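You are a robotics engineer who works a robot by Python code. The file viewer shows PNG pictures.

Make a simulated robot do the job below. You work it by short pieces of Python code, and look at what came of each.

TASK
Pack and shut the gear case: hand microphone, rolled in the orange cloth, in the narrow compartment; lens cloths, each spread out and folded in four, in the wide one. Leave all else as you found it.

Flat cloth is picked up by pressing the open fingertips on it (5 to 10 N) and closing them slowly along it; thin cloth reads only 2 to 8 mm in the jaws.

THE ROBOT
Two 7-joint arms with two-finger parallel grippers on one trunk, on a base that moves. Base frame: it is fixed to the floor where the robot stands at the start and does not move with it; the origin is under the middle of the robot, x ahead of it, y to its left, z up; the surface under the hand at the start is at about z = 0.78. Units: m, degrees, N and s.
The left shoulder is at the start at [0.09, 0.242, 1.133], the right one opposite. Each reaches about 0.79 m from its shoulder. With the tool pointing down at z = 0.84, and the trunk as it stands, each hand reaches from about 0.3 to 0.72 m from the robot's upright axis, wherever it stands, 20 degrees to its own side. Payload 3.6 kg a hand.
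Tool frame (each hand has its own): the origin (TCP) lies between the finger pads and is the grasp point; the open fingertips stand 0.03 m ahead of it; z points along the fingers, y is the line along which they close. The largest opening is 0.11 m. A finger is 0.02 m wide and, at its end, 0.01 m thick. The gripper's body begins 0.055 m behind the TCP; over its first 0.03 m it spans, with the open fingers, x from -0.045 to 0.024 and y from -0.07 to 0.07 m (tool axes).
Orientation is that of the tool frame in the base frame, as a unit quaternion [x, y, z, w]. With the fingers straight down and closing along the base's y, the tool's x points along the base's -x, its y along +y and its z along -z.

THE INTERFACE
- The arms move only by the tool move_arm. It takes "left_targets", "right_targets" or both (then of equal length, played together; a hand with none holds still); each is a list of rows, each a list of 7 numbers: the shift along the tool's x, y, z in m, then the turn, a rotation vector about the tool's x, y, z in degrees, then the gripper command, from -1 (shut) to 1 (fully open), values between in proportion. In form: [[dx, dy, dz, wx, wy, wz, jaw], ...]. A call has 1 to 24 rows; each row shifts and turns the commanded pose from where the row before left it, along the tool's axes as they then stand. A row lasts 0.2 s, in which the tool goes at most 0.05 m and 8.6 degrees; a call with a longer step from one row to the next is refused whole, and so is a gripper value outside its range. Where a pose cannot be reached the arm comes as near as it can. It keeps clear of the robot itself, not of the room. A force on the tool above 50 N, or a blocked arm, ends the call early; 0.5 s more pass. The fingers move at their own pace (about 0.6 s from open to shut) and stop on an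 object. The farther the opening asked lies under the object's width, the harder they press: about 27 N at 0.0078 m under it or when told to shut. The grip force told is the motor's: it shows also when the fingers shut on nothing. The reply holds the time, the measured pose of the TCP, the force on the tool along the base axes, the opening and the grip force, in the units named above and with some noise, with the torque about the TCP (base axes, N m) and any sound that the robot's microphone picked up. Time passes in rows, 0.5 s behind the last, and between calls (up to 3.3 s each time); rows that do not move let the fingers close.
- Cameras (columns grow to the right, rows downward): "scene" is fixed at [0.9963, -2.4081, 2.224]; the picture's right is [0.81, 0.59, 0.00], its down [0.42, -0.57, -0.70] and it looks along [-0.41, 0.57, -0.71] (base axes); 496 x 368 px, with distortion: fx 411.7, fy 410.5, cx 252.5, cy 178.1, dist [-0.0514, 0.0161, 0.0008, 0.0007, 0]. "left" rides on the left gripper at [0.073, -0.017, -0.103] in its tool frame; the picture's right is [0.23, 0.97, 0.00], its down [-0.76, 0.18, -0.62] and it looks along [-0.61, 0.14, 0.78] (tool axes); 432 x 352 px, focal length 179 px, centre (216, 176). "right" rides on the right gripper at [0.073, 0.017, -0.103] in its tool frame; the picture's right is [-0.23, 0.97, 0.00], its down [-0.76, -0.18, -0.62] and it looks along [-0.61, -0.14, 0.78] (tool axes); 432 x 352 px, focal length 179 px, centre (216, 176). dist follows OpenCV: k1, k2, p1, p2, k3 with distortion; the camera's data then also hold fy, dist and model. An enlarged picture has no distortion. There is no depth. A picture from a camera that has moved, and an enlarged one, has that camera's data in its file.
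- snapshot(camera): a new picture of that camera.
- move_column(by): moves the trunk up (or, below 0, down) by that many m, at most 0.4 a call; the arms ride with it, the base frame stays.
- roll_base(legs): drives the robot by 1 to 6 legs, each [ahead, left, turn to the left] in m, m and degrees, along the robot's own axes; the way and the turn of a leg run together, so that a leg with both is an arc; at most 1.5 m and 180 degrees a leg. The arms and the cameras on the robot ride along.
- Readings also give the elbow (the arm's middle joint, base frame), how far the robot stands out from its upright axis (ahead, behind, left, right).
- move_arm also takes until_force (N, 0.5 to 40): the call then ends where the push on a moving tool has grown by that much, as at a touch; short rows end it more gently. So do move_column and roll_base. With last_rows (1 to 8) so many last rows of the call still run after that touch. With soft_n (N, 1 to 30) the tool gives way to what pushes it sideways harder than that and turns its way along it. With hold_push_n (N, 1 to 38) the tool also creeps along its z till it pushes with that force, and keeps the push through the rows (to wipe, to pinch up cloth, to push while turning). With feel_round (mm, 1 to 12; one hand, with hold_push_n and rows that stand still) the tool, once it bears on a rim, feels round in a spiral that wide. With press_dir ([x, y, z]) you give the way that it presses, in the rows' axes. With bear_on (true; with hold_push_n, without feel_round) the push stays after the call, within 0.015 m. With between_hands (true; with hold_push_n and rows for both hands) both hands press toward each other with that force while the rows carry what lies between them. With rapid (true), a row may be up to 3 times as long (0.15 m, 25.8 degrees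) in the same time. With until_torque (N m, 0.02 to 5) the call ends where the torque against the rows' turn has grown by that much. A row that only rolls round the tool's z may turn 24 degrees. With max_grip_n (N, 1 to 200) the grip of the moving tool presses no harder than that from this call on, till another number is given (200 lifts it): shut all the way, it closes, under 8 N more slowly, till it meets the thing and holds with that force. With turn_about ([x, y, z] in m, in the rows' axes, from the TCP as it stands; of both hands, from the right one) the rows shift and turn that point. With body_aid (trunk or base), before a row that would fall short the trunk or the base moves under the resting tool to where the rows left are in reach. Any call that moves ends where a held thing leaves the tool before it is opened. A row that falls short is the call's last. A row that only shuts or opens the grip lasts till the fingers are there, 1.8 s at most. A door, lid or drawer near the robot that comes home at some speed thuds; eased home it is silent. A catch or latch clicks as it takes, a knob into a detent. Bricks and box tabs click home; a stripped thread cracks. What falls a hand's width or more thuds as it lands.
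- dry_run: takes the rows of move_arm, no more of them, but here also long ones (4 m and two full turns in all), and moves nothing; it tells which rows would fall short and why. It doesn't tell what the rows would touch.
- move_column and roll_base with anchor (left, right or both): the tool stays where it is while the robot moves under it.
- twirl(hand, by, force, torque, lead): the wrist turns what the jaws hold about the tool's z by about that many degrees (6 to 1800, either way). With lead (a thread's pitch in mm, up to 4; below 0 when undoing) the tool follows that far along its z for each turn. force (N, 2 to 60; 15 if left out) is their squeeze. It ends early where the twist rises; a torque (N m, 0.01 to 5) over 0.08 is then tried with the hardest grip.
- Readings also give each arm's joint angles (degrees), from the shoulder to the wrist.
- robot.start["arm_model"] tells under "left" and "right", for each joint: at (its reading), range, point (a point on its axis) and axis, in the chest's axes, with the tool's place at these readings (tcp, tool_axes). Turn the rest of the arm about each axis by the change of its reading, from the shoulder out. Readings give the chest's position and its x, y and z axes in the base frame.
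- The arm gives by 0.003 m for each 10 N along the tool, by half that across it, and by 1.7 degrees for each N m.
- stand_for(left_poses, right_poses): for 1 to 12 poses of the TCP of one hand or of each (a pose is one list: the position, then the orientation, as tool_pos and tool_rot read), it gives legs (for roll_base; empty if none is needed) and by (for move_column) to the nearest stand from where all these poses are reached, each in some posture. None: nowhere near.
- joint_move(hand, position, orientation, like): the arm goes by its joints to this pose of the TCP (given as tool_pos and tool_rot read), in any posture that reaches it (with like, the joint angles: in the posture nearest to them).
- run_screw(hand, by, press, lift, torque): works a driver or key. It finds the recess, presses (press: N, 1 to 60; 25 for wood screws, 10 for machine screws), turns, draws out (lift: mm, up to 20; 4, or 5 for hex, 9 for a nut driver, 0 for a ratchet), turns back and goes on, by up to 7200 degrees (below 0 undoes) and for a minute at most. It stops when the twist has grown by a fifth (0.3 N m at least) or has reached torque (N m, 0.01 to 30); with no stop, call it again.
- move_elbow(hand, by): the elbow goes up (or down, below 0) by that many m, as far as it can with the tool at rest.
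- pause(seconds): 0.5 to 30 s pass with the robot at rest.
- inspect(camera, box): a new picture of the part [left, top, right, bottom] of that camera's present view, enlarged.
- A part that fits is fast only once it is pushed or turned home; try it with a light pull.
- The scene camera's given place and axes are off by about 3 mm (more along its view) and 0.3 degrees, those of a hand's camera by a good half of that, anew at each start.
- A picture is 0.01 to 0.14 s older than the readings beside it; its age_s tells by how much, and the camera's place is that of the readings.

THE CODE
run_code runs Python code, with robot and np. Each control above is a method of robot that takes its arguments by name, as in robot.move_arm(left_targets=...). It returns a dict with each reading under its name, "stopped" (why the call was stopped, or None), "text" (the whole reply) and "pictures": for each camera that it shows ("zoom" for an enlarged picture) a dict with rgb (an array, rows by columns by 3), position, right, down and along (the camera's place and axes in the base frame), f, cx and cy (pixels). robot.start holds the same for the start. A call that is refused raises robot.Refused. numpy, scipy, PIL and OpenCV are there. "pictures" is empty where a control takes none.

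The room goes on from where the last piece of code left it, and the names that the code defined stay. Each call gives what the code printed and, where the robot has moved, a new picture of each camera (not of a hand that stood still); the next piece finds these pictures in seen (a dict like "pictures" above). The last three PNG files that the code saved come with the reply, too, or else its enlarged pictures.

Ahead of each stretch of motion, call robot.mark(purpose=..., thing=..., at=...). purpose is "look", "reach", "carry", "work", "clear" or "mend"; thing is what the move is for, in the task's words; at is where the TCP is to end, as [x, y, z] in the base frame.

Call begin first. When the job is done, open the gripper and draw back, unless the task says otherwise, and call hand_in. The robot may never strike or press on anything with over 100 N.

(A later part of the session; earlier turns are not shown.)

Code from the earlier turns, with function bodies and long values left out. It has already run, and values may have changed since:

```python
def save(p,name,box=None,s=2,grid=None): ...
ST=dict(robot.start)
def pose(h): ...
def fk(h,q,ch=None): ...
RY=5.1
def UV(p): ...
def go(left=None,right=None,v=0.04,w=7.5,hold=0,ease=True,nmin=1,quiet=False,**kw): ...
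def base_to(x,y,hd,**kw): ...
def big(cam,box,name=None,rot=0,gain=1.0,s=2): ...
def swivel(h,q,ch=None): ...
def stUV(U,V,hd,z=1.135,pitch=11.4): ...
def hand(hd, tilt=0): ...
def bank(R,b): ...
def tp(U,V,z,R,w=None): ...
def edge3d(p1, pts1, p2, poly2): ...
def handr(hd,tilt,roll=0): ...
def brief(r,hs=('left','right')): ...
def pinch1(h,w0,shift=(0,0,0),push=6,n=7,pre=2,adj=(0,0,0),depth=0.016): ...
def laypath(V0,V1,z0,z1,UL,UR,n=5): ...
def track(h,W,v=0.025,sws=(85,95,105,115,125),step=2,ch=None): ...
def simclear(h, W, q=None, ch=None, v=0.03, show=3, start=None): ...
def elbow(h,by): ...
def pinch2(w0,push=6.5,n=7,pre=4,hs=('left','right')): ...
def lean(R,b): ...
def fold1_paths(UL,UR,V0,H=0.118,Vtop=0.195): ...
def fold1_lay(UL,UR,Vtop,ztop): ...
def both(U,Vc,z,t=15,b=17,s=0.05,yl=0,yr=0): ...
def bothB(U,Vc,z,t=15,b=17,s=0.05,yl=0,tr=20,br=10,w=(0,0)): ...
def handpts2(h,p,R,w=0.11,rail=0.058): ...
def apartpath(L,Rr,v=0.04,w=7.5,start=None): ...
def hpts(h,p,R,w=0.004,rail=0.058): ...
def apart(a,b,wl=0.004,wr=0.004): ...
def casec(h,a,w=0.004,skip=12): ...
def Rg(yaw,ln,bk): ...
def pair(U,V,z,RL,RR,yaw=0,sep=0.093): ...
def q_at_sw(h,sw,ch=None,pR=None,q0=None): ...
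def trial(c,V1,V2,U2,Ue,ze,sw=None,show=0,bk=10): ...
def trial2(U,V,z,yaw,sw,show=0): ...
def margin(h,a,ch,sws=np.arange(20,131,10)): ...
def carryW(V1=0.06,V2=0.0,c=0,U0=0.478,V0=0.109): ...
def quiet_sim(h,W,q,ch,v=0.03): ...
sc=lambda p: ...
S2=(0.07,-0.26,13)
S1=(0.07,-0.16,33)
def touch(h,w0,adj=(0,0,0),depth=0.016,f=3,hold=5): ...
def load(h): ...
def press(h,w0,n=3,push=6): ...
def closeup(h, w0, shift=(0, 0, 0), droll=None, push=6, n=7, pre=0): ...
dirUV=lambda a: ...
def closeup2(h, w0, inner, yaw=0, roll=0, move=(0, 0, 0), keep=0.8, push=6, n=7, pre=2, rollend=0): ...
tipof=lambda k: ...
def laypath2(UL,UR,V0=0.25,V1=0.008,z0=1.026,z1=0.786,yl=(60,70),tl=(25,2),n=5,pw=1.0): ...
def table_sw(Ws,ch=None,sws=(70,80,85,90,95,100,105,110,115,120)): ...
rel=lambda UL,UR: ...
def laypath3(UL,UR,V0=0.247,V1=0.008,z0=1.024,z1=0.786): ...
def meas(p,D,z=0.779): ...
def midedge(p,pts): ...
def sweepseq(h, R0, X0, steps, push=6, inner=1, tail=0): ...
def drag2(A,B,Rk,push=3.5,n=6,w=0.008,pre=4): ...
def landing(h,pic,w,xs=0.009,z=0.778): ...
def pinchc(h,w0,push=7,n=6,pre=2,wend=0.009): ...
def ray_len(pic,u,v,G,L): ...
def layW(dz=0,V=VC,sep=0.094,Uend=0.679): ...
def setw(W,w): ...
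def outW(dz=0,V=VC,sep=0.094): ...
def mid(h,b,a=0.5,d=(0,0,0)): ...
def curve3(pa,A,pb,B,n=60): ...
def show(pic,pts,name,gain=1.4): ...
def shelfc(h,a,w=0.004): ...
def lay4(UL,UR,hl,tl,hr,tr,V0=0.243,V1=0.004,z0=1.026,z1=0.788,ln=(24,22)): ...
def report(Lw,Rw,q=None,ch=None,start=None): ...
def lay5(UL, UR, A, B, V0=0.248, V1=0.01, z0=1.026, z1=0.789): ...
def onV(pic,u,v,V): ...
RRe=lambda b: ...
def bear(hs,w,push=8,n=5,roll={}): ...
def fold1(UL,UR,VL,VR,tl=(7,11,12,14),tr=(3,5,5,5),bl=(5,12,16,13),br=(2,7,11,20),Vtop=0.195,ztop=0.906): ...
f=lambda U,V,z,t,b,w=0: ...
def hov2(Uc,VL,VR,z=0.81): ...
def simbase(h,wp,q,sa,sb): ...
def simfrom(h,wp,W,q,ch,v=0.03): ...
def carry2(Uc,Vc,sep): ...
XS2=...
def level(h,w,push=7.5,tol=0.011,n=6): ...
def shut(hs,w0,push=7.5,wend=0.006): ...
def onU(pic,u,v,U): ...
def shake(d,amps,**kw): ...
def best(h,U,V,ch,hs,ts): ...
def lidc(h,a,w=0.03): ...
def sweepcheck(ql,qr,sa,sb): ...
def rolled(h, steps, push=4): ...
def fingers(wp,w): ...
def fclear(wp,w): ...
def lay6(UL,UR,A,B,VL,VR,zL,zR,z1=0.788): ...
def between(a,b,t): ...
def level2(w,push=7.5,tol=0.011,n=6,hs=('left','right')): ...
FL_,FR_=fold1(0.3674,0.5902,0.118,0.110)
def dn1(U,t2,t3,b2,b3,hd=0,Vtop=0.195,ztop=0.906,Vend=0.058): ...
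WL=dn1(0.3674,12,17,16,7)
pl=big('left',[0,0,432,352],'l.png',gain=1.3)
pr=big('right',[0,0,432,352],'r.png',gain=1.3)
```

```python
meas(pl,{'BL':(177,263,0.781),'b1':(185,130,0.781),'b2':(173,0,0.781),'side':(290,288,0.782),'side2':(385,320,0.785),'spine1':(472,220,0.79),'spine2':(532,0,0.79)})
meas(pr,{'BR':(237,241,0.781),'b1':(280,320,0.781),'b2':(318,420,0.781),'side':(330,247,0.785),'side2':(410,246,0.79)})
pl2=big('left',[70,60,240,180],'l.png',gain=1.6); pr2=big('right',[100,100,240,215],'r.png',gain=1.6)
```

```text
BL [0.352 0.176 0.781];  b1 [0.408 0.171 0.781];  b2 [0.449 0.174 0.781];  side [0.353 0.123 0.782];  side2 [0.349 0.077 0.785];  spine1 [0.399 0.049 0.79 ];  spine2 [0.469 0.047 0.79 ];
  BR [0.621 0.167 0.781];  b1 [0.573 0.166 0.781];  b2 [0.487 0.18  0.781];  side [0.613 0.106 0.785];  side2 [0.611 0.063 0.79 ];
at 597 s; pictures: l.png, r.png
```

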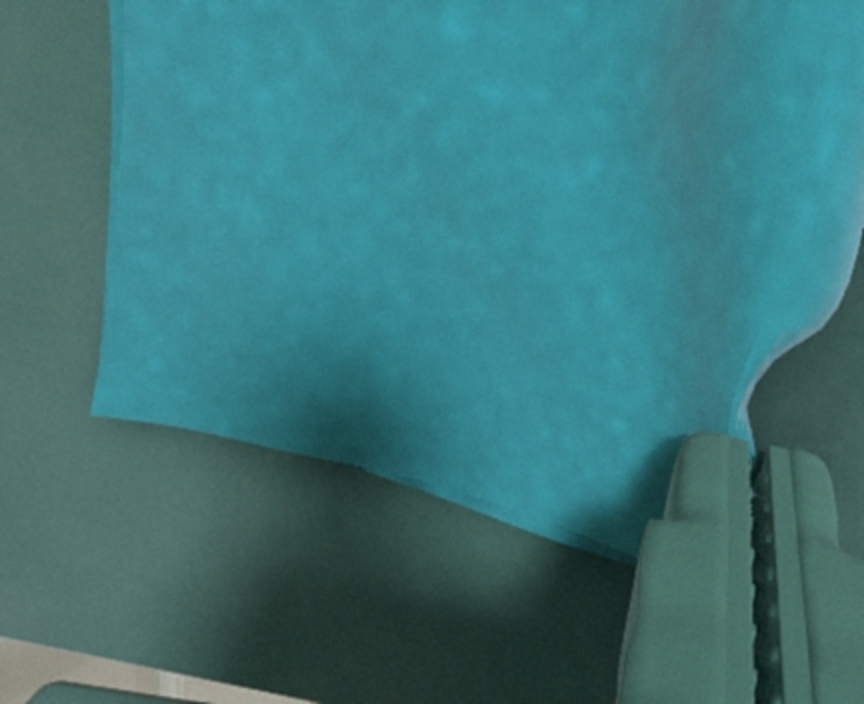

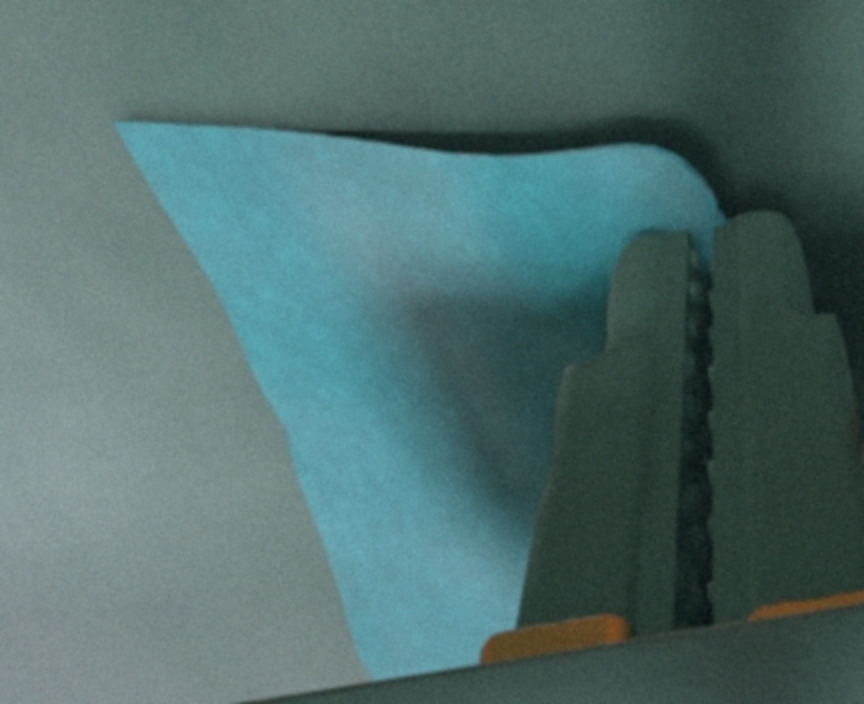

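```python
A_=[tp(0.368,0.055,0.791,lean(hand(0,14),3),0.014),tp(0.370,0.056,0.789,lean(hand(0,9),-4),0.042)]
B_=[tp(0.590,0.054,0.791,lean(hand(0,5),10),0.014),tp(0.588,0.056,0.789,lean(hand(0,4),-4),0.042)]
print(quiet_sim('left',A_,None,None)[0]);apartpath(A_,B_)
robot.mark(purpose='work',thing='even the folded teal lens cloth',at=[float(v) for v in A_[-1][0]])
r=go(A_,B_,v=0.01,w=6,hold=1)
pl=big('left',[0,0,432,352],'l.png',gain=1.5); pr=big('right',[0,0,432,352],'r.png',gain=1.5); ps2=big('scene',[390,58,450,98],'s.png',gain=1.5)
```

```text
left min clearance 44 mm max err 0.000 end swivel 102
apart [0.087 0.082 0.076 0.071 0.068]
  left tip [0.3701 0.0564 0.7888] F [-0.2, 0.2, 0.1] w 0.0417 g 0.0 q [ 80  23 -95 122  90 -98 -82] elb [0.196 0.325 1.022] clr 0.048
  right tip [0.5887 0.0567 0.7889] F [-0.3, 0.4, 0.1] w 0.0417 g 0.0 q [  96   18 -104   80 -124   92   69] elb [ 0.571 -0.206  1.094]
at 599 s; pictures: scene, right, left, l.png, r.png, s.png
```

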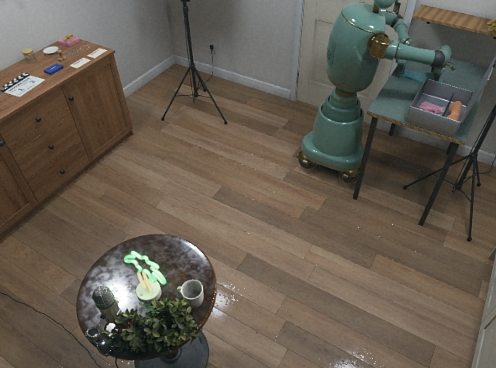

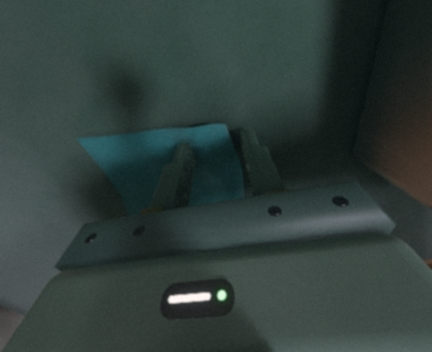

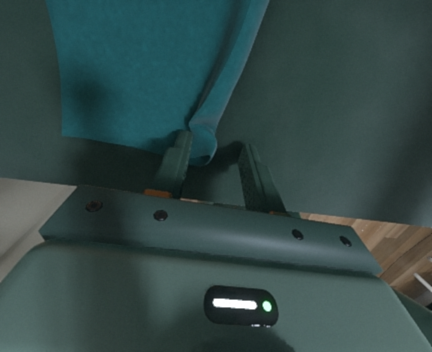

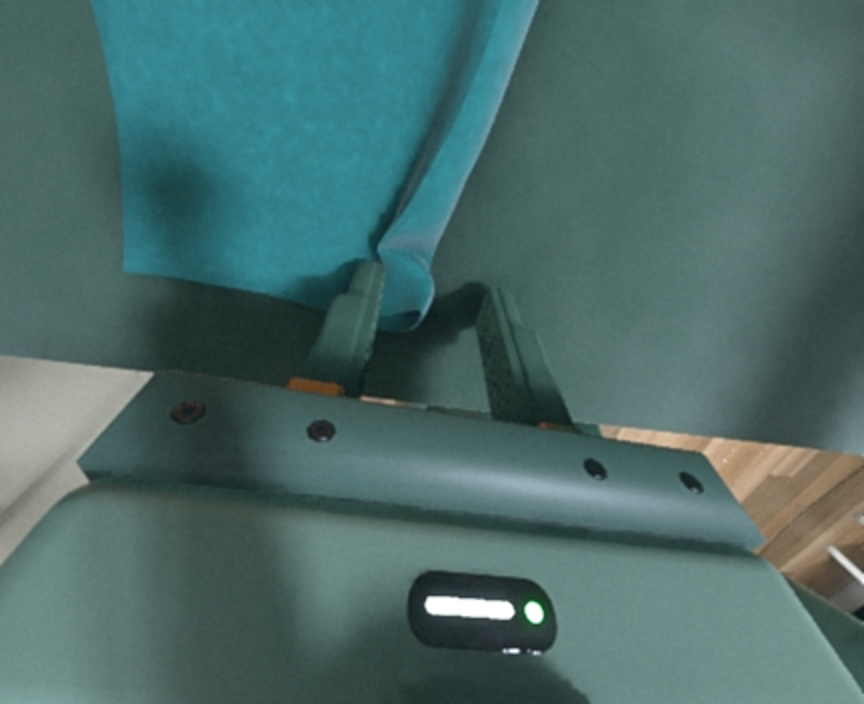

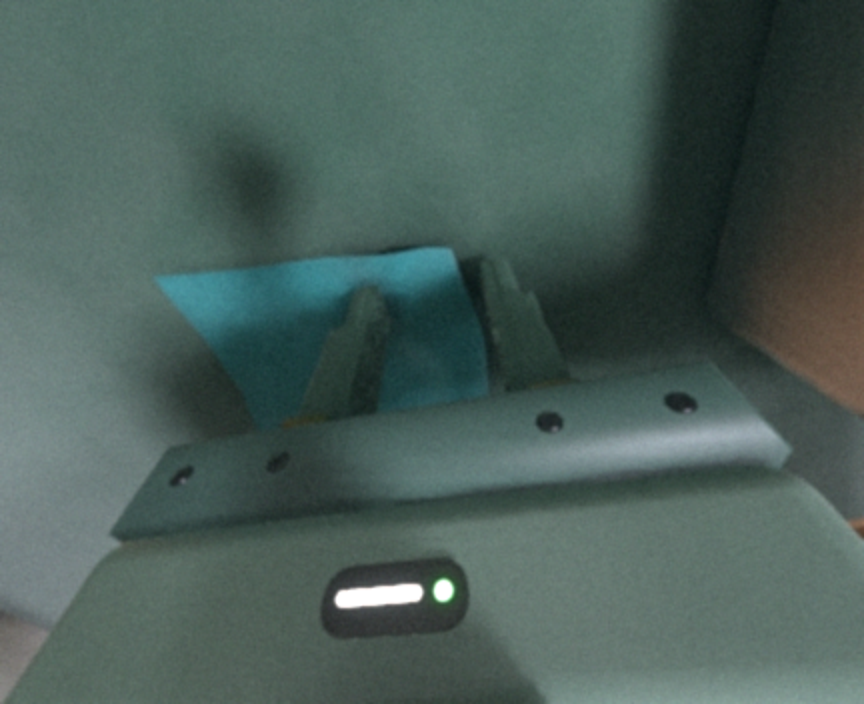

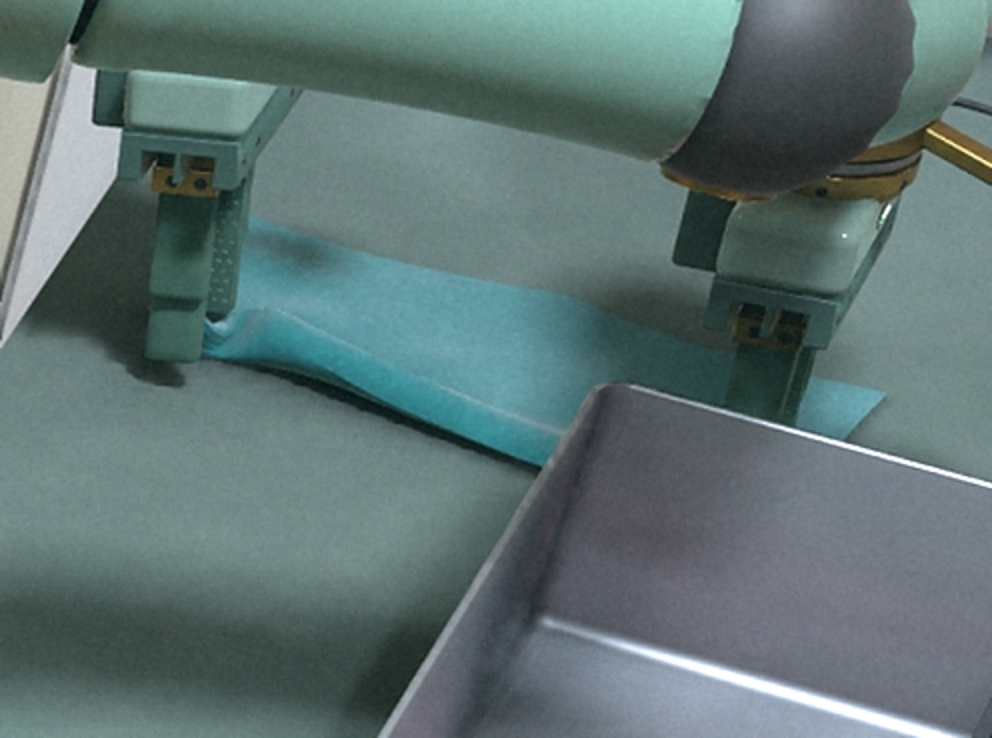

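```python
r=drag2((0,-0.010),(0,-0.007),pose('left')[1],push=3.5,n=6,w=0.042,pre=5)
pl=big('left',[0,0,432,352],'l.png',gain=1.5); pr=big('right',[0,0,432,352],'r.png',gain=1.5); ps2=big('scene',[390,58,450,98],'s.png',gain=1.5)
```

```text
left tip [0.3694 0.0467 0.7829] F [-0.5, 1.8, 2.6] w 0.0417 g 0.5 q [ 80  21 -96 121  89 -99 -81] elb [0.202 0.317 1.017] clr 0.051
  right tip [0.5873 0.0509 0.781 ] F [-0.7, 2.0, 3.6] w 0.042 g 0.6 q [  95   19 -104   81 -124   91   70] elb [ 0.572 -0.213  1.089]
at 601 s; pictures: scene, right, left, l.png, r.png, s.png
```

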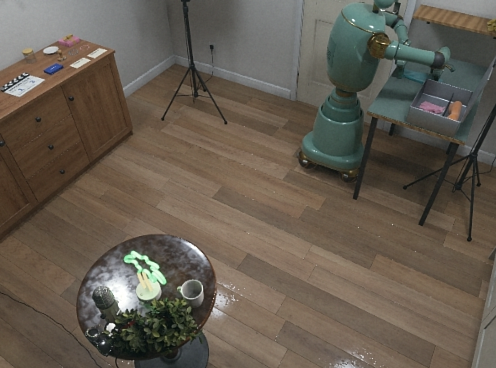

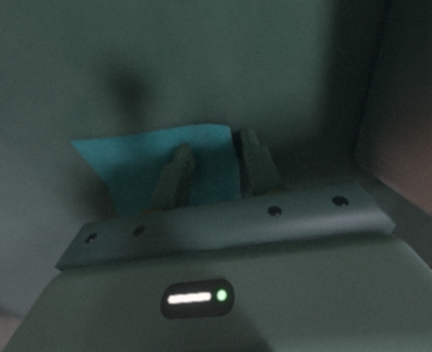

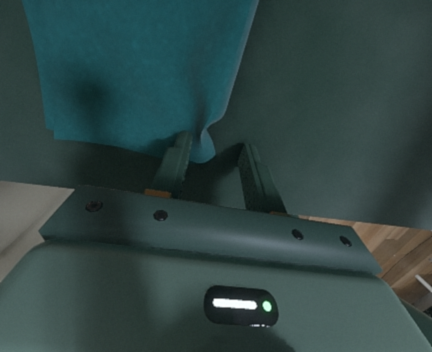

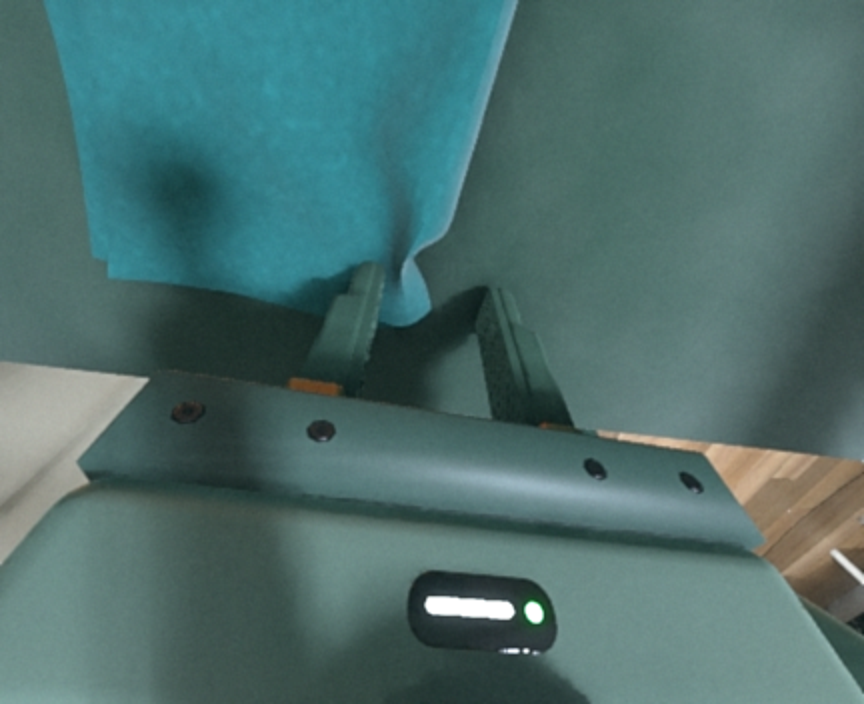

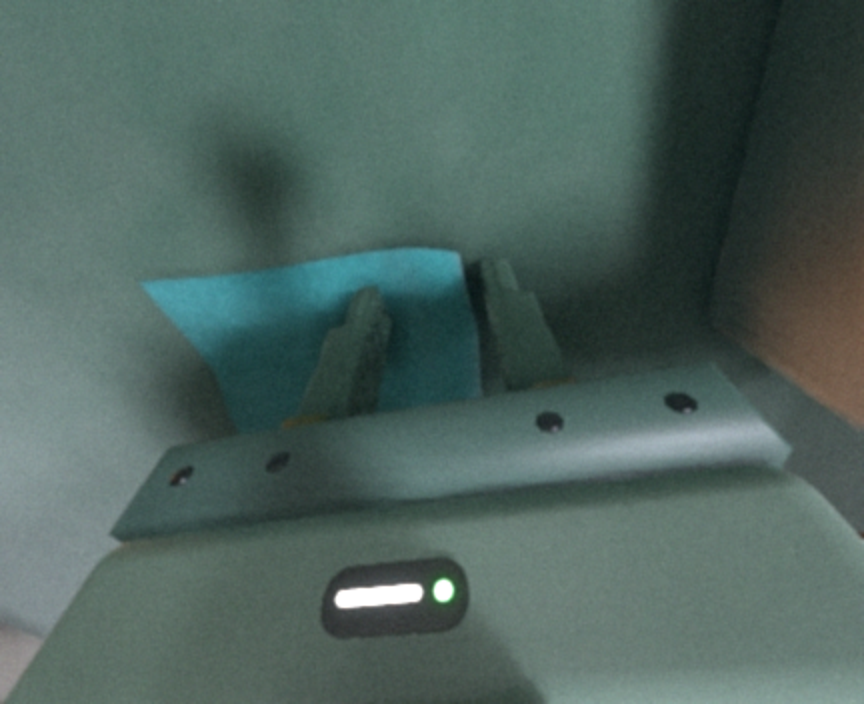

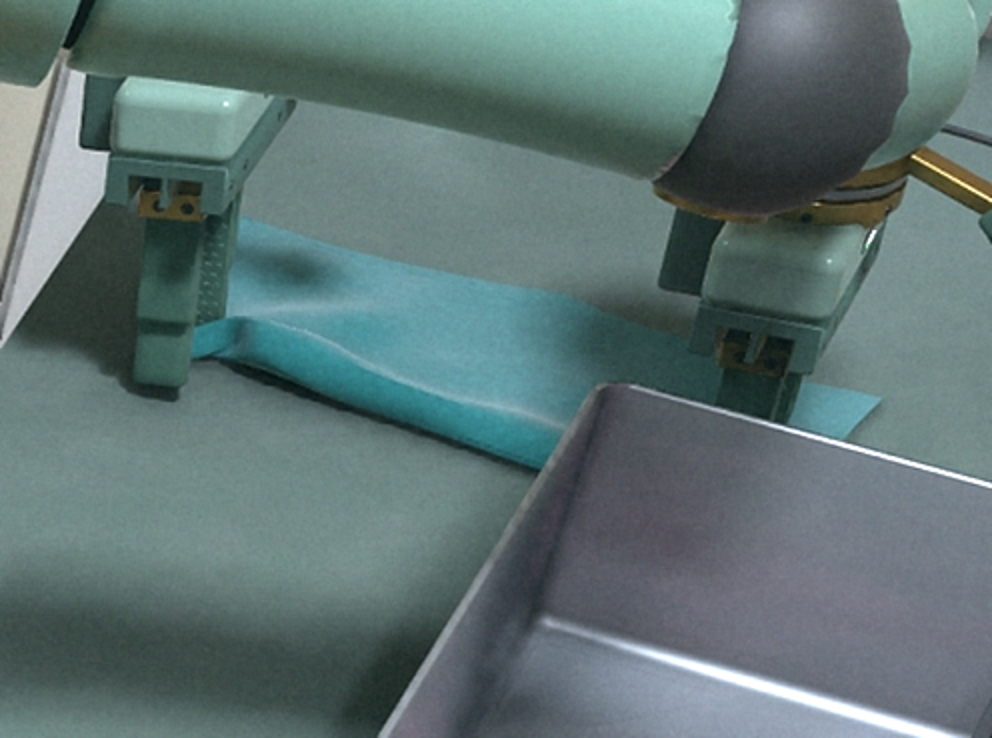

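```python
def enh(p,name,lo=1,hi=99,s=2):
    a=np.asarray(p['rgb']).astype(float);g=a[...,1]*0.5+a[...,2]*0.5
    import cv2
    b=cv2.GaussianBlur(g,(0,0),1.2)-cv2.GaussianBlur(g,(0,0),8)
    o=np.clip(128+b*14,0,255).astype(np.uint8);save(np.dstack([o]*3),name,s=s)
pl2=big('left',[0,0,170,140],'l.png',gain=1.6); enh(pl2,'le.png'); pr2=big('right',[60,115,180,215],'r.png',gain=1.6)
meas(pl,{'BLtop':(108,277,0.781),'BLlow':(92,257,0.779),'low1':(70,110,0.779),'low2':(46,0,0.779),'spine0':(430,300,0.786),'spine1':(450,225,0.79),'spine2':(517,0,0.79)})
meas(pr,{'BR':(141,283,0.781),'b1':(205,365,0.78),'b2':(236,432,0.779),'spine':(460,254,0.785),'spine2':(480,390,0.787)})
```

```text
BLtop [0.35  0.171 0.781];  BLlow [0.356 0.176 0.779];  low1 [0.405 0.173 0.779];  low2 [0.431 0.173 0.779];  spine0 [0.367 0.048 0.786];  spine1 [0.398 0.048 0.79 ];  spine2 [0.462 0.045 0.79 ];
  BR [0.621 0.163 0.781];  b1 [0.578 0.163 0.78 ];  b2 [0.533 0.173 0.779];  spine [0.603 0.037 0.785];  spine2 [0.535 0.04  0.787];
at 601 s; pictures: l.png, le.png, r.png
```

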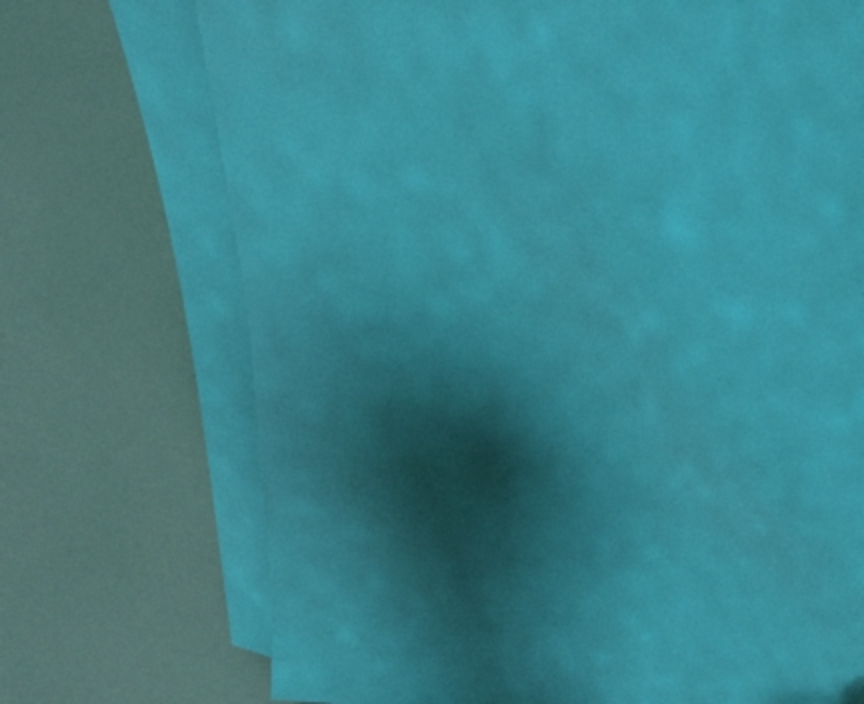

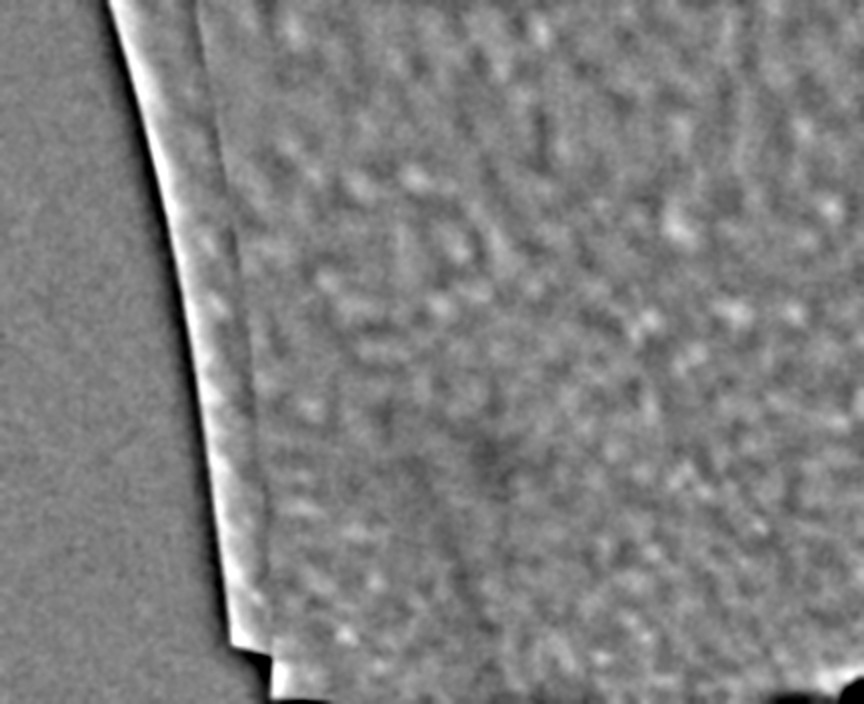

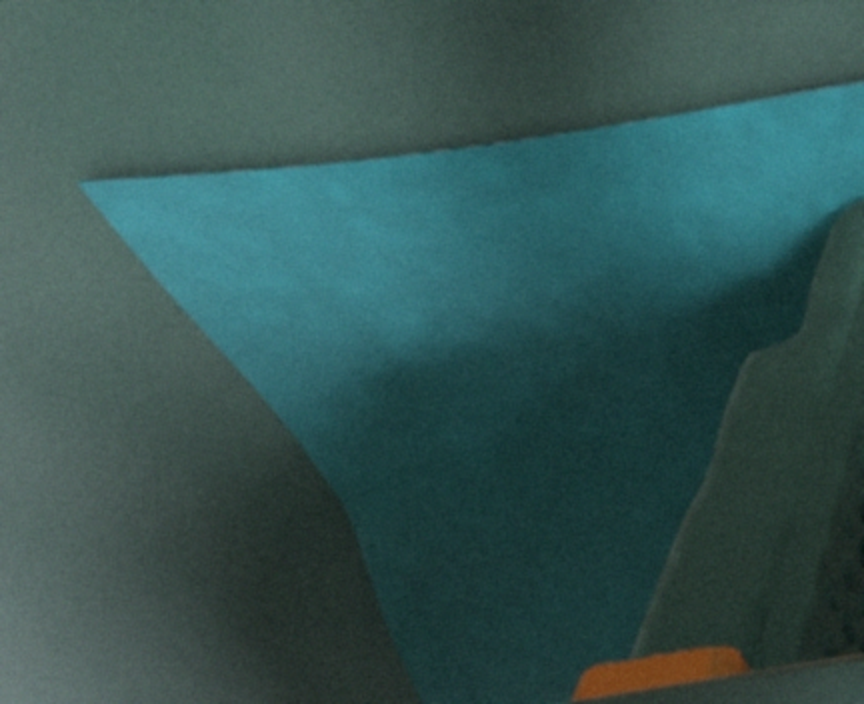

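```python
meas(pl2,{'top0':(197,0,0.7805),'low0':(108,0,0.779),'top1':(240,280,0.7805),'low1':(183,290,0.779)})
meas(ps2,{'peak':(565,293,0.779),'a':(400,264,0.779),'b':(660,328,0.779),'BR':(881,398,0.78)})
ML=tp(0.40,0.06,0.835,Rg(40,-6,8),0.036); MR=tp(0.565,0.04,0.835,hand(48,16),0.036)
A_=[tp(0.372,0.047,0.805,lean(hand(5,9),-4),0.042),ML];B_=[tp(0.586,0.05,0.805,lean(hand(6,6),-3),0.042),MR]
s,ql=quiet_sim('left',A_,None,None);print(s,np.round(ql));s,qr=quiet_sim('right',B_,None,None);print(s,np.round(qr));apartpath(A_,B_);report(A_,B_)
print(simbase('left',ML,ql,S1,S2)); print(simbase('right',MR,qr,S1,S2))
```

```text
top0 [0.433 0.164 0.78 ];  low0 [0.431 0.174 0.779];  top1 [0.406 0.165 0.78 ];  low1 [0.403 0.172 0.779];
  peak [0.489 0.181 0.779];  a [0.424 0.17  0.779];  b [0.53  0.172 0.779];  BR [0.62 0.16 0.78];
left min clearance 12 mm max err 0.000 end swivel 104 [ 87.  22. -91. 117. 101. -98. -48.]
right min clearance 193 mm max err 0.000 end swivel 114 [ 103.   31. -108.  107. -131.   78.   45.]
apart [0.063 0.05  0.048 0.052 0.058 0.056 0.037 0.034]
shelf L [198 195 191 186 180 170 161 157]
shelf R [196 199 208 216 227 226 226 227]
apart [64 51 47 53 58 57 37 34]
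case R 0.03
(array([ 82.6628,  67.3932, -86.9356, 133.6604,  98.3947, -89.5427, -59.7408]), np.float64(0.013404965513515832), np.float64(5.223893034631126e-06))
(array([  96.6048,  -20.0456, -102.8419,   49.0467, -117.6571,   77.4346,   15.3926]), np.float64(0.2534967382081184), np.float64(5.9740572016581014e-05))
at 601 s; pictures: none, as the robot has not moved
```

```python
for (U,V,z,yw,ln,bk) in((0.40,0.06,0.835,40,-6,8),(0.40,0.06,0.82,40,-12,8),(0.39,0.07,0.82,40,-14,10),(0.39,0.08,0.82,35,-14,10),(0.385,0.09,0.82,35,-14,10),(0.39,0.09,0.825,40,-16,8)):
    M=tp(U,V,z,Rg(yw,ln,bk),0.036);A_=[tp(0.371,0.049,0.802,lean(hand(5,9),-6),0.042),M]
    s,ql=quiet_sim('left',A_,None,None);q2,m,e=simbase('left',M,ql,S1,S2)
    print((U,V,z,yw,ln,bk),s,np.round(ql),'| base',round(m*1000),np.round(q2),'sw',round(swivel('left',q2,stUV(*S2))),'apart',round(apart(M,MR,0.036,0.036),3))
```

```text
(0.4, 0.06, 0.835, 40, -6, 8) left min clearance 12 mm max err 0.000 end swivel 104 [ 87.  22. -91. 117. 101. -97. -48.] | base 13 [ 83.  67. -87. 134.  98. -89. -60.] sw 87 apart 0.034
(0.4, 0.06, 0.82, 40, -12, 8) left min clearance 27 mm max err 0.000 end swivel 99 [ 82.  25. -89. 116.  99. -92. -56.] | base 27 [ 76.  70. -83. 131.  98. -81. -70.] sw 85 apart 0.042
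(0.39, 0.07, 0.82, 40, -14, 10) left min clearance 35 mm max err 0.000 end swivel 96 [ 80.  30. -87. 119.  96. -90. -59.] | base 37 [ 73.  75. -81. 132.  96. -76. -76.] sw 83 apart 0.06
(0.39, 0.08, 0.82, 35, -14, 10) left min clearance 34 mm max err 0.000 end swivel 95 [ 80.  31. -87. 119.  97. -89. -66.] | base 34 [ 72.  76. -80. 131.  98. -75. -83.] sw 83 apart 0.065
(0.385, 0.09, 0.82, 35, -14, 10) left min clearance 33 mm max err 0.000 end swivel 95 [ 80.  33. -86. 120.  97. -89. -67.] | base 33 [ 72.  78. -80. 131.  98. -74. -86.] sw 83 apart 0.075
(0.39, 0.09, 0.825, 40, -16, 8) left min clearance 23 mm max err 0.000 end swivel 94 [ 80.  33. -86. 117. 101. -89. -65.] | base 24 [ 73.  77. -79. 128. 104. -76. -83.] sw 82 apart 0.072
at 601 s; pictures: none, as the robot has not moved
```

```python
ML=tp(0.39,0.07,0.82,Rg(40,-14,10),0.036)
A_=[tp(0.371,0.049,0.803,lean(hand(5,9),-6),0.042),ML];B_=[tp(0.586,0.05,0.805,lean(hand(6,6),-3),0.042),MR]
robot.mark(purpose='reach',thing='middle of the halved teal lens cloth',at=[float(v) for v in ML[0]])
r=go(A_,B_,v=0.02)
r=base_to(XS2[0],XS2[1],S2[2]+RY,anchor='both')
print('swivel',swivel('left',ST['left_joint angles']))
q48,_=q_at_sw('left',48);print(np.round(q48),np.round(UV(fk('left',q48)[2][3]),3))
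pl=big('left',[0,0,432,352],'l.png',gain=1.5); pr=big('right',[0,0,432,352],'r.png',gain=1.5); ps2=big('scene',[390,58,450,98],'s.png',gain=1.5)
```

```text
left tip [0.3909 0.0694 0.8187] F [0.1, 0.4, -0.1] w 0.0367 g 0.0 q [ 80  30 -88 119  96 -89 -59] elb [0.169 0.346 1.03 ] clr 0.034
  right tip [0.5654 0.0391 0.8335] F [-0.2, 0.6, 0.1] w 0.0361 g 0.1 q [ 103   31 -108  108 -132   79   45] elb [ 0.59  -0.273  1.132] 
  left tip [0.3905 0.0706 0.8189] F [-0.1, 0.9, 0.4] w 0.0367 g 0.1 q [ 73  75 -82 132  97 -75 -76] elb [0.133 0.305 1.085] clr 0.052
  right tip [0.565  0.0418 0.8337] F [0.1, 0.2, 0.0] w 0.0361 g 0.2 q [  96  -21 -103   48 -118   78   15] elb [ 0.455 -0.277  1.1  ] 
[0.0967, -0.2531, 18.3] [0.61, 0.31, 0.6, 0.31]
swivel 83.65686024894126
[  19.   52.  -15.  132.  105. -117.  -69.] [0.105 0.243 0.939]
at 607 s; pictures: scene, right, left, l.png, r.png, s.png
```

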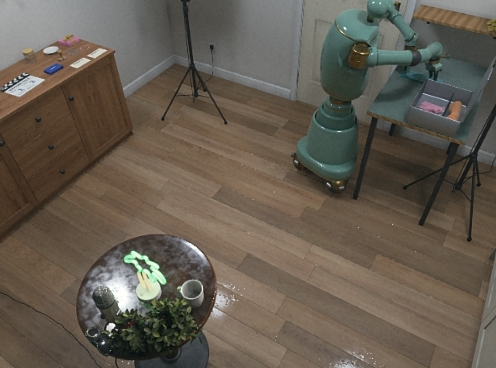

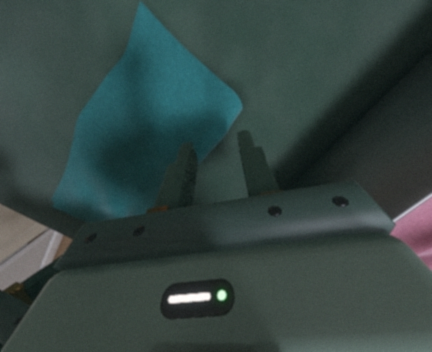

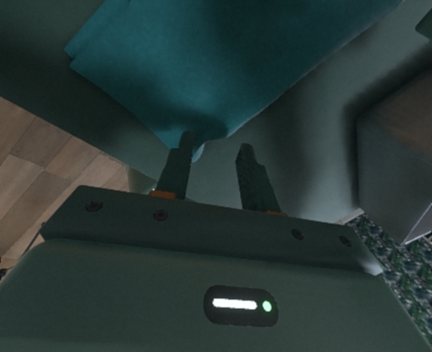

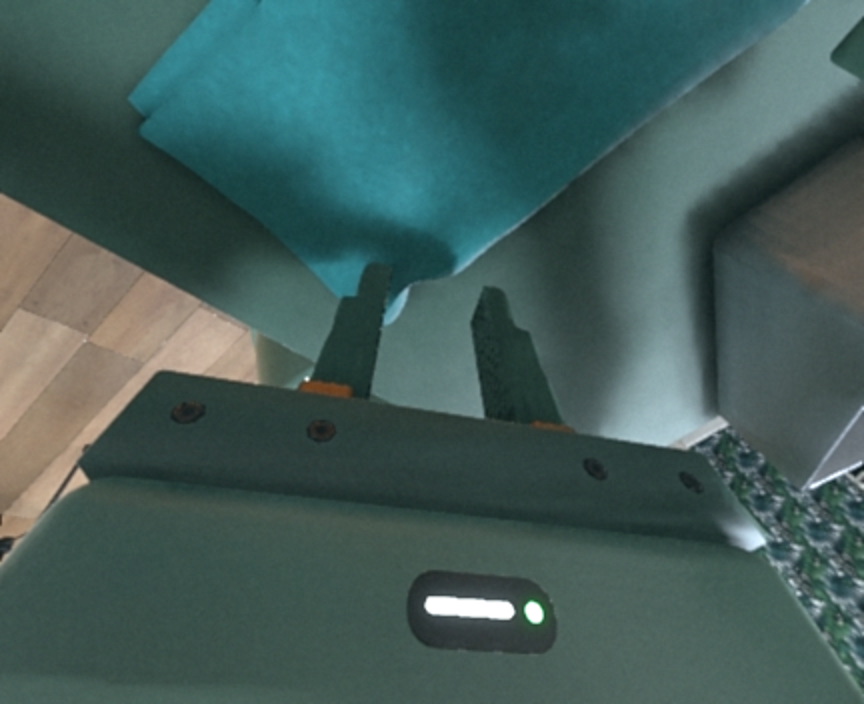

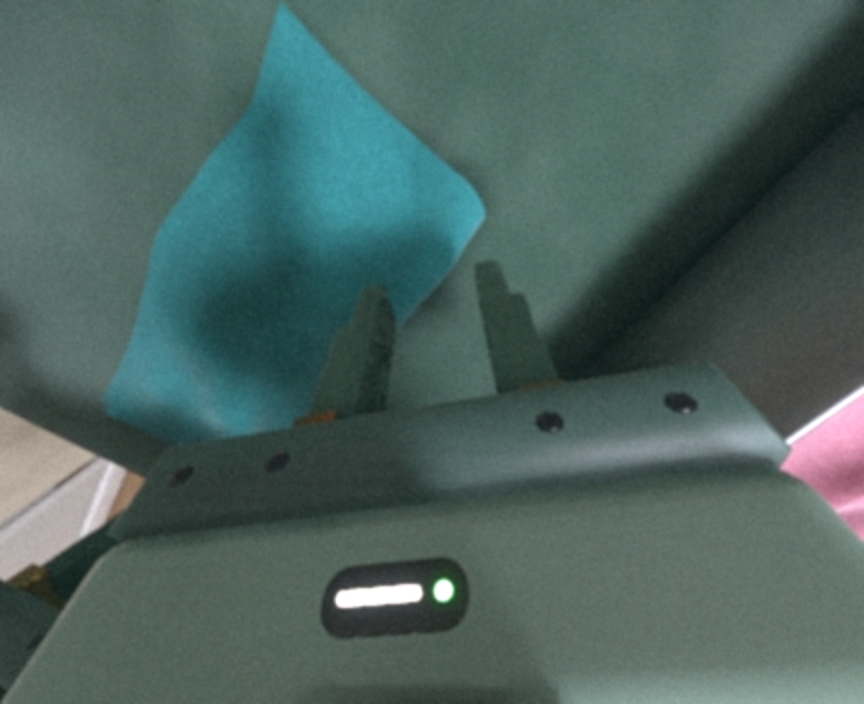

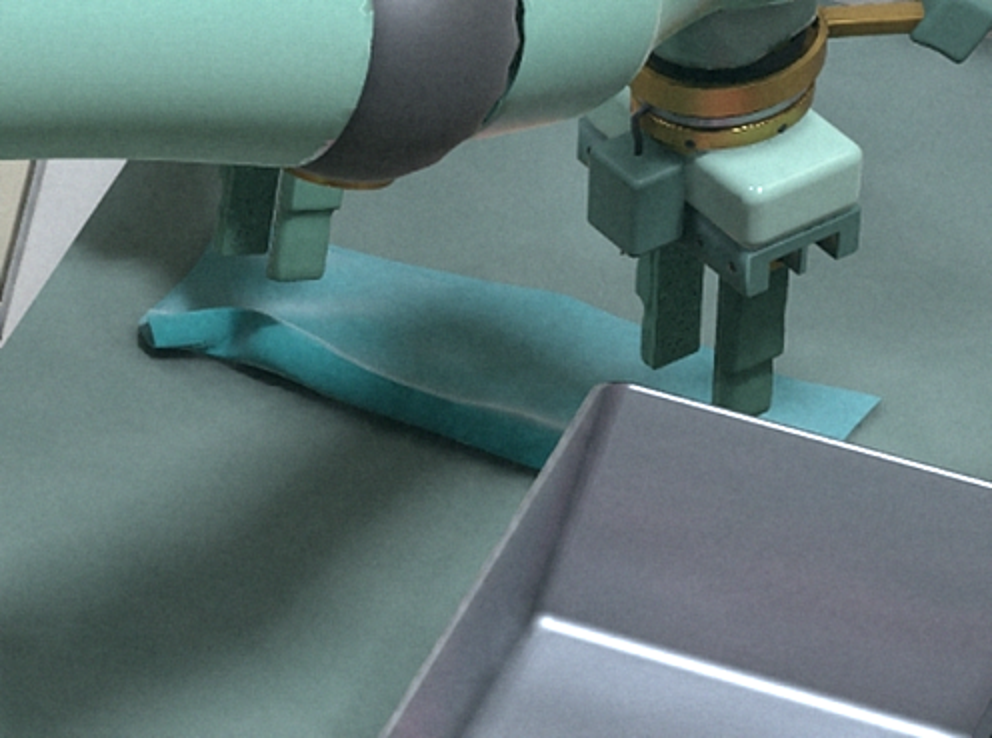

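```python
meas(pl,{'BLlow':(129,100,0.779),'BLtop':(139,130,0.781),'side':(330,290,0.785),'spine':(600,160,0.79),'spine2':(800,10,0.79)})
meas(pr,{'BR':(282,4,0.781),'SR':(486,212,0.786),'SR2':(465,180,0.786),'peak':(157,240,0.779),'kink':(248,112,0.78),'BL':(106,410,0.779),'spine':(405,318,0.787)})
HL=tp(0.484,0.166,0.812,Rg(92,-16,0),0.036);HR=tp(0.482,0.058,0.815,hand(91,24),0.036)
mL_=tp(0.43,0.135,0.825,Rg(66,-16,4),0.036);mR_=tp(0.53,0.04,0.83,hand(70,22),0.036)
s,ql=quiet_sim('left',[mL_,HL],q48,None);print(s,np.round(ql));s,qr=quiet_sim('right',[mR_,HR],None,None);print(s,np.round(qr));apartpath([mL_,HL],[mR_,HR]);report([mL_,HL],[mR_,HR])
```

```text
  BLlow [0.358 0.177 0.779];  BLtop [0.352 0.171 0.781];  side [0.349 0.086 0.785];  spine [0.483 0.046 0.79 ];  spine2 [0.573 0.041 0.79 ];
  BR [0.619 0.164 0.781];  SR [0.605 0.039 0.786];  SR2 [0.61  0.057 0.786];  peak [0.486 0.18  0.779];  kink [0.573 0.161 0.78 ];  BL [0.349 0.174 0.779];  spine [0.534 0.041 0.787];
left min clearance 38 mm max err 0.000 end swivel 47 [  48.   49.  -31.   93.  118. -124.  -32.]
right min clearance 257 mm max err 0.000 end swivel 113 [  88.  -12.  -96.   67. -121.   68.  -15.]
apart [0.062 0.062 0.059 0.047 0.055 0.058 0.049 0.044 0.044]
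shelf L [123 104  87  74  65  59  56  57  59]
shelf R [226 230 232 234 235 233 231 229 227]
apart [62 62 59 47 55 58 49 44 44]
case R 0.022
at 607 s; pictures: none, as the robot has not moved
```

```python
robot.mark(purpose='reach',thing='middle of the halved teal lens cloth',at=[float(v) for v in HL[0]])
r=elbow('left',-0.146)
s,ql=quiet_sim('left',[mL_,HL],None,None);print(s)
if float(s.split()[3])>=25:
    r=go([mL_,HL],[mR_,HR],v=0.025,hold=1)
pl=big('left',[0,0,432,352],'l.png',gain=1.5); pr=big('right',[0,0,432,352],'r.png',gain=1.5); ps2=big('scene',[390,58,450,98],'s.png',gain=1.5)
```

```text
left tip [0.3896 0.0713 0.8188] F [0.1, 0.3, -0.2] w 0.0367 g 0.1 q [  19   52  -14  132  105 -117  -70] elb [0.103 0.244 0.94 ] clr 0.105
swivel 48
left min clearance 38 mm max err 0.000 end swivel 47
  left tip [0.4844 0.1656 0.812 ] F [0.1, 0.6, 0.2] w 0.0367 g 0.0 q [  49   50  -33   93  118 -124  -32] elb [0.2   0.251 0.978] clr 0.038
  right tip [0.4816 0.0578 0.815 ] F [0.2, 0.4, -0.2] w 0.0361 g 0.1 q [  92  -13 -101   68 -114   64  -12] elb [ 0.479 -0.315  1.078]
at 611 s; pictures: scene, right, left, l.png, r.png, s.png
```

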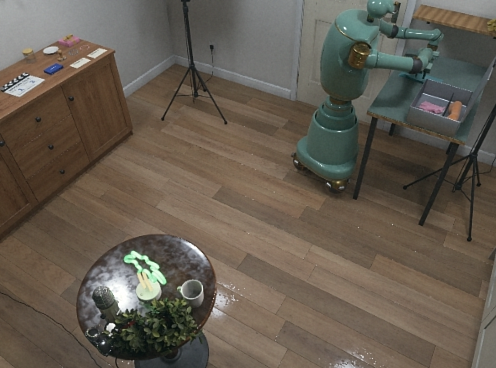

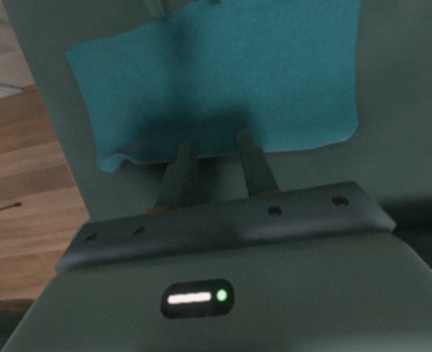

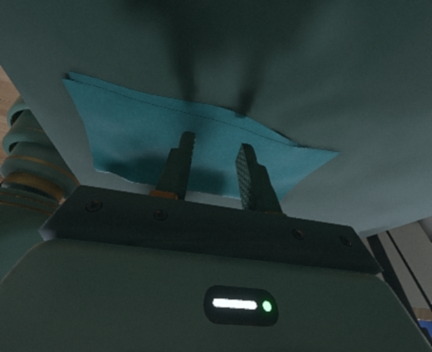

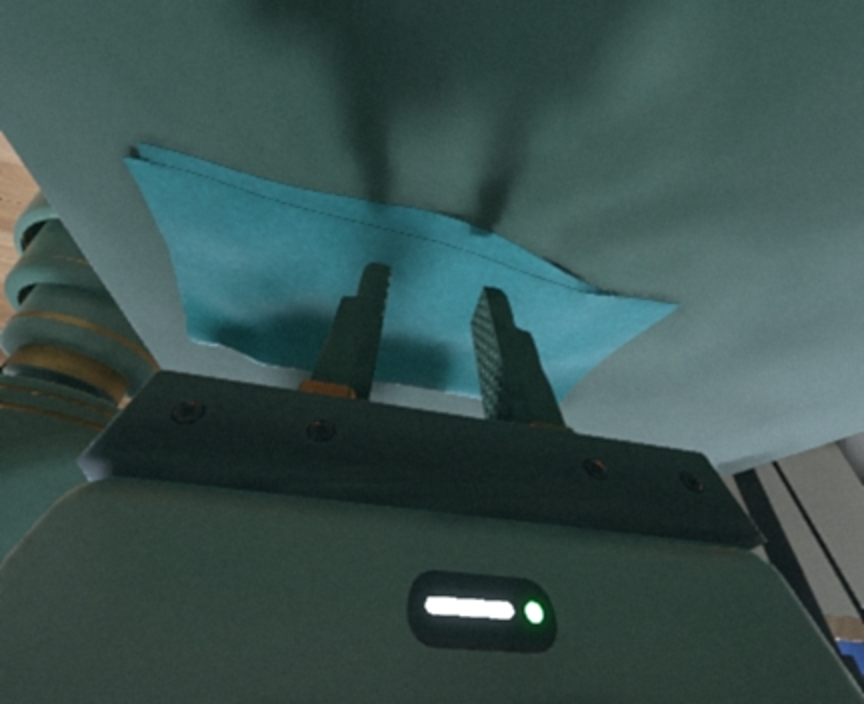

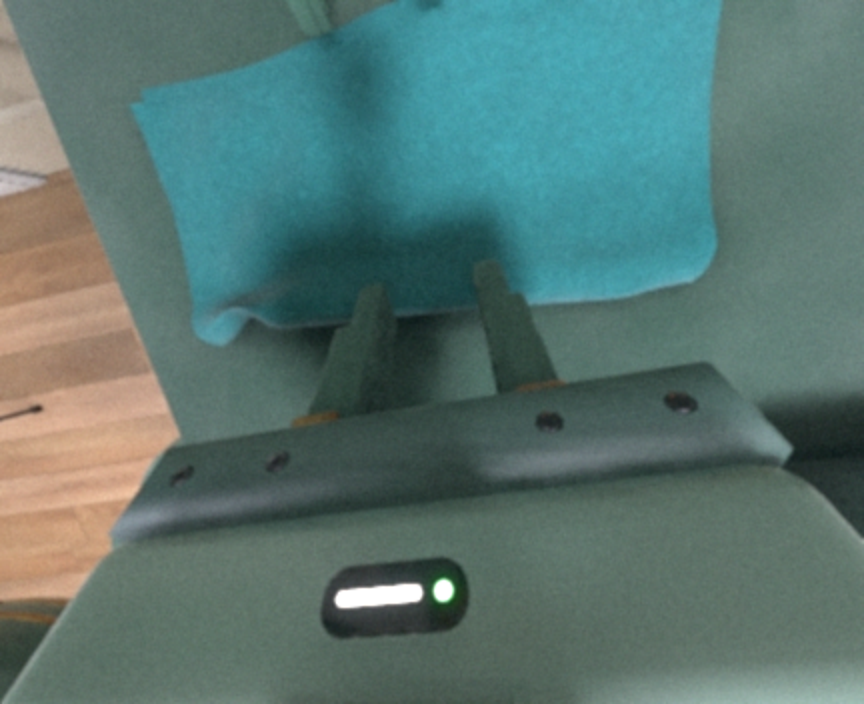

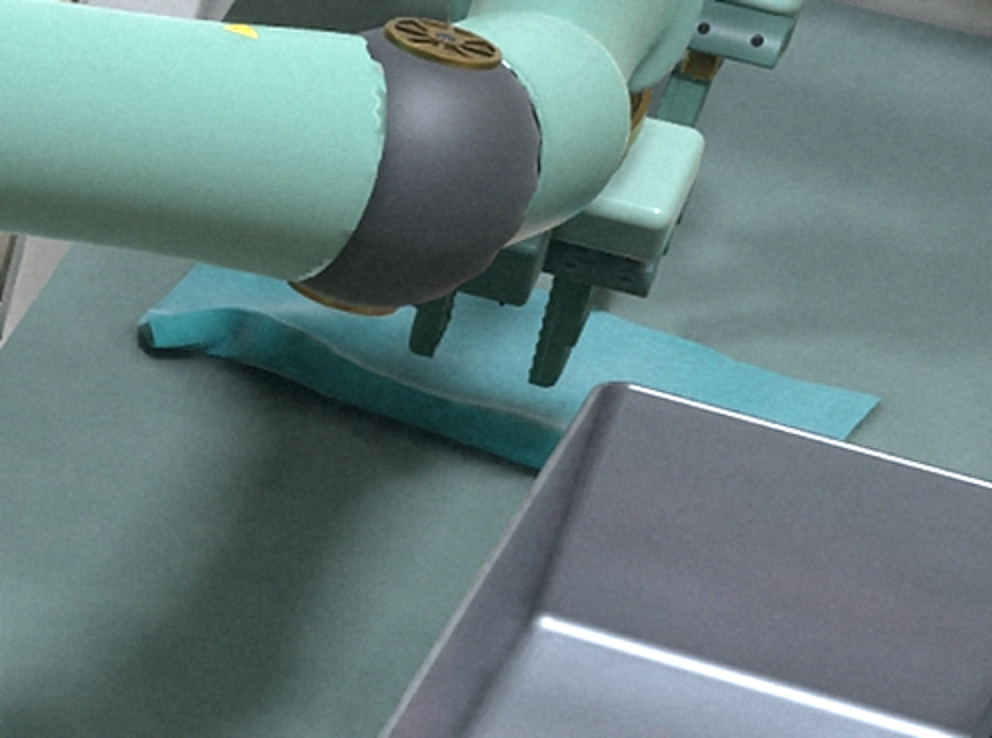

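```python
pl2=big('left',[140,75,300,175],'l.png',gain=2.0)
meas(pl,{'topL':(123,159,0.781),'lowL':(137,144,0.779),'R':(679,306,0.781),'t1':(380,227,0.7805),'l1':(385,204,0.779),'t2':(440,243,0.7805),'l2':(445,214,0.779),'t3':(490,260,0.7805),'l3':(495,233,0.779)})
meas(pr,{'spL':(197,330,0.785),'spR':(716,250,0.785),'s1':(400,316,0.79),'s2':(470,308,0.79),'s3':(540,304,0.79),'topL':(131,105,0.781)})
landing('left',pl2,0.0367,xs=0.0096)
```

```text
topL [0.35  0.167 0.781];  lowL [0.356 0.175 0.779];  R [0.616 0.169 0.781];  t1 [0.456 0.167 0.78 ];  l1 [0.457 0.179 0.779];  t2 [0.485 0.168 0.78 ];  l2 [0.483 0.182 0.779];  t3 [0.511 0.166 0.78 ];  l3 [0.508 0.179 0.779];
  spL [0.346 0.06  0.785];  spR [0.611 0.051 0.785];  s1 [0.461 0.048 0.79 ];  s2 [0.497 0.045 0.79 ];  s3 [0.53  0.041 0.79 ];  topL [0.351 0.172 0.781];
 lands [0.4617 0.1741] px [309. 256.] +5mm V [314. 230.]
 lands [0.5064 0.1756] px [564. 319.] +5mm V [575. 295.]
at 611 s; pictures: l.png
```

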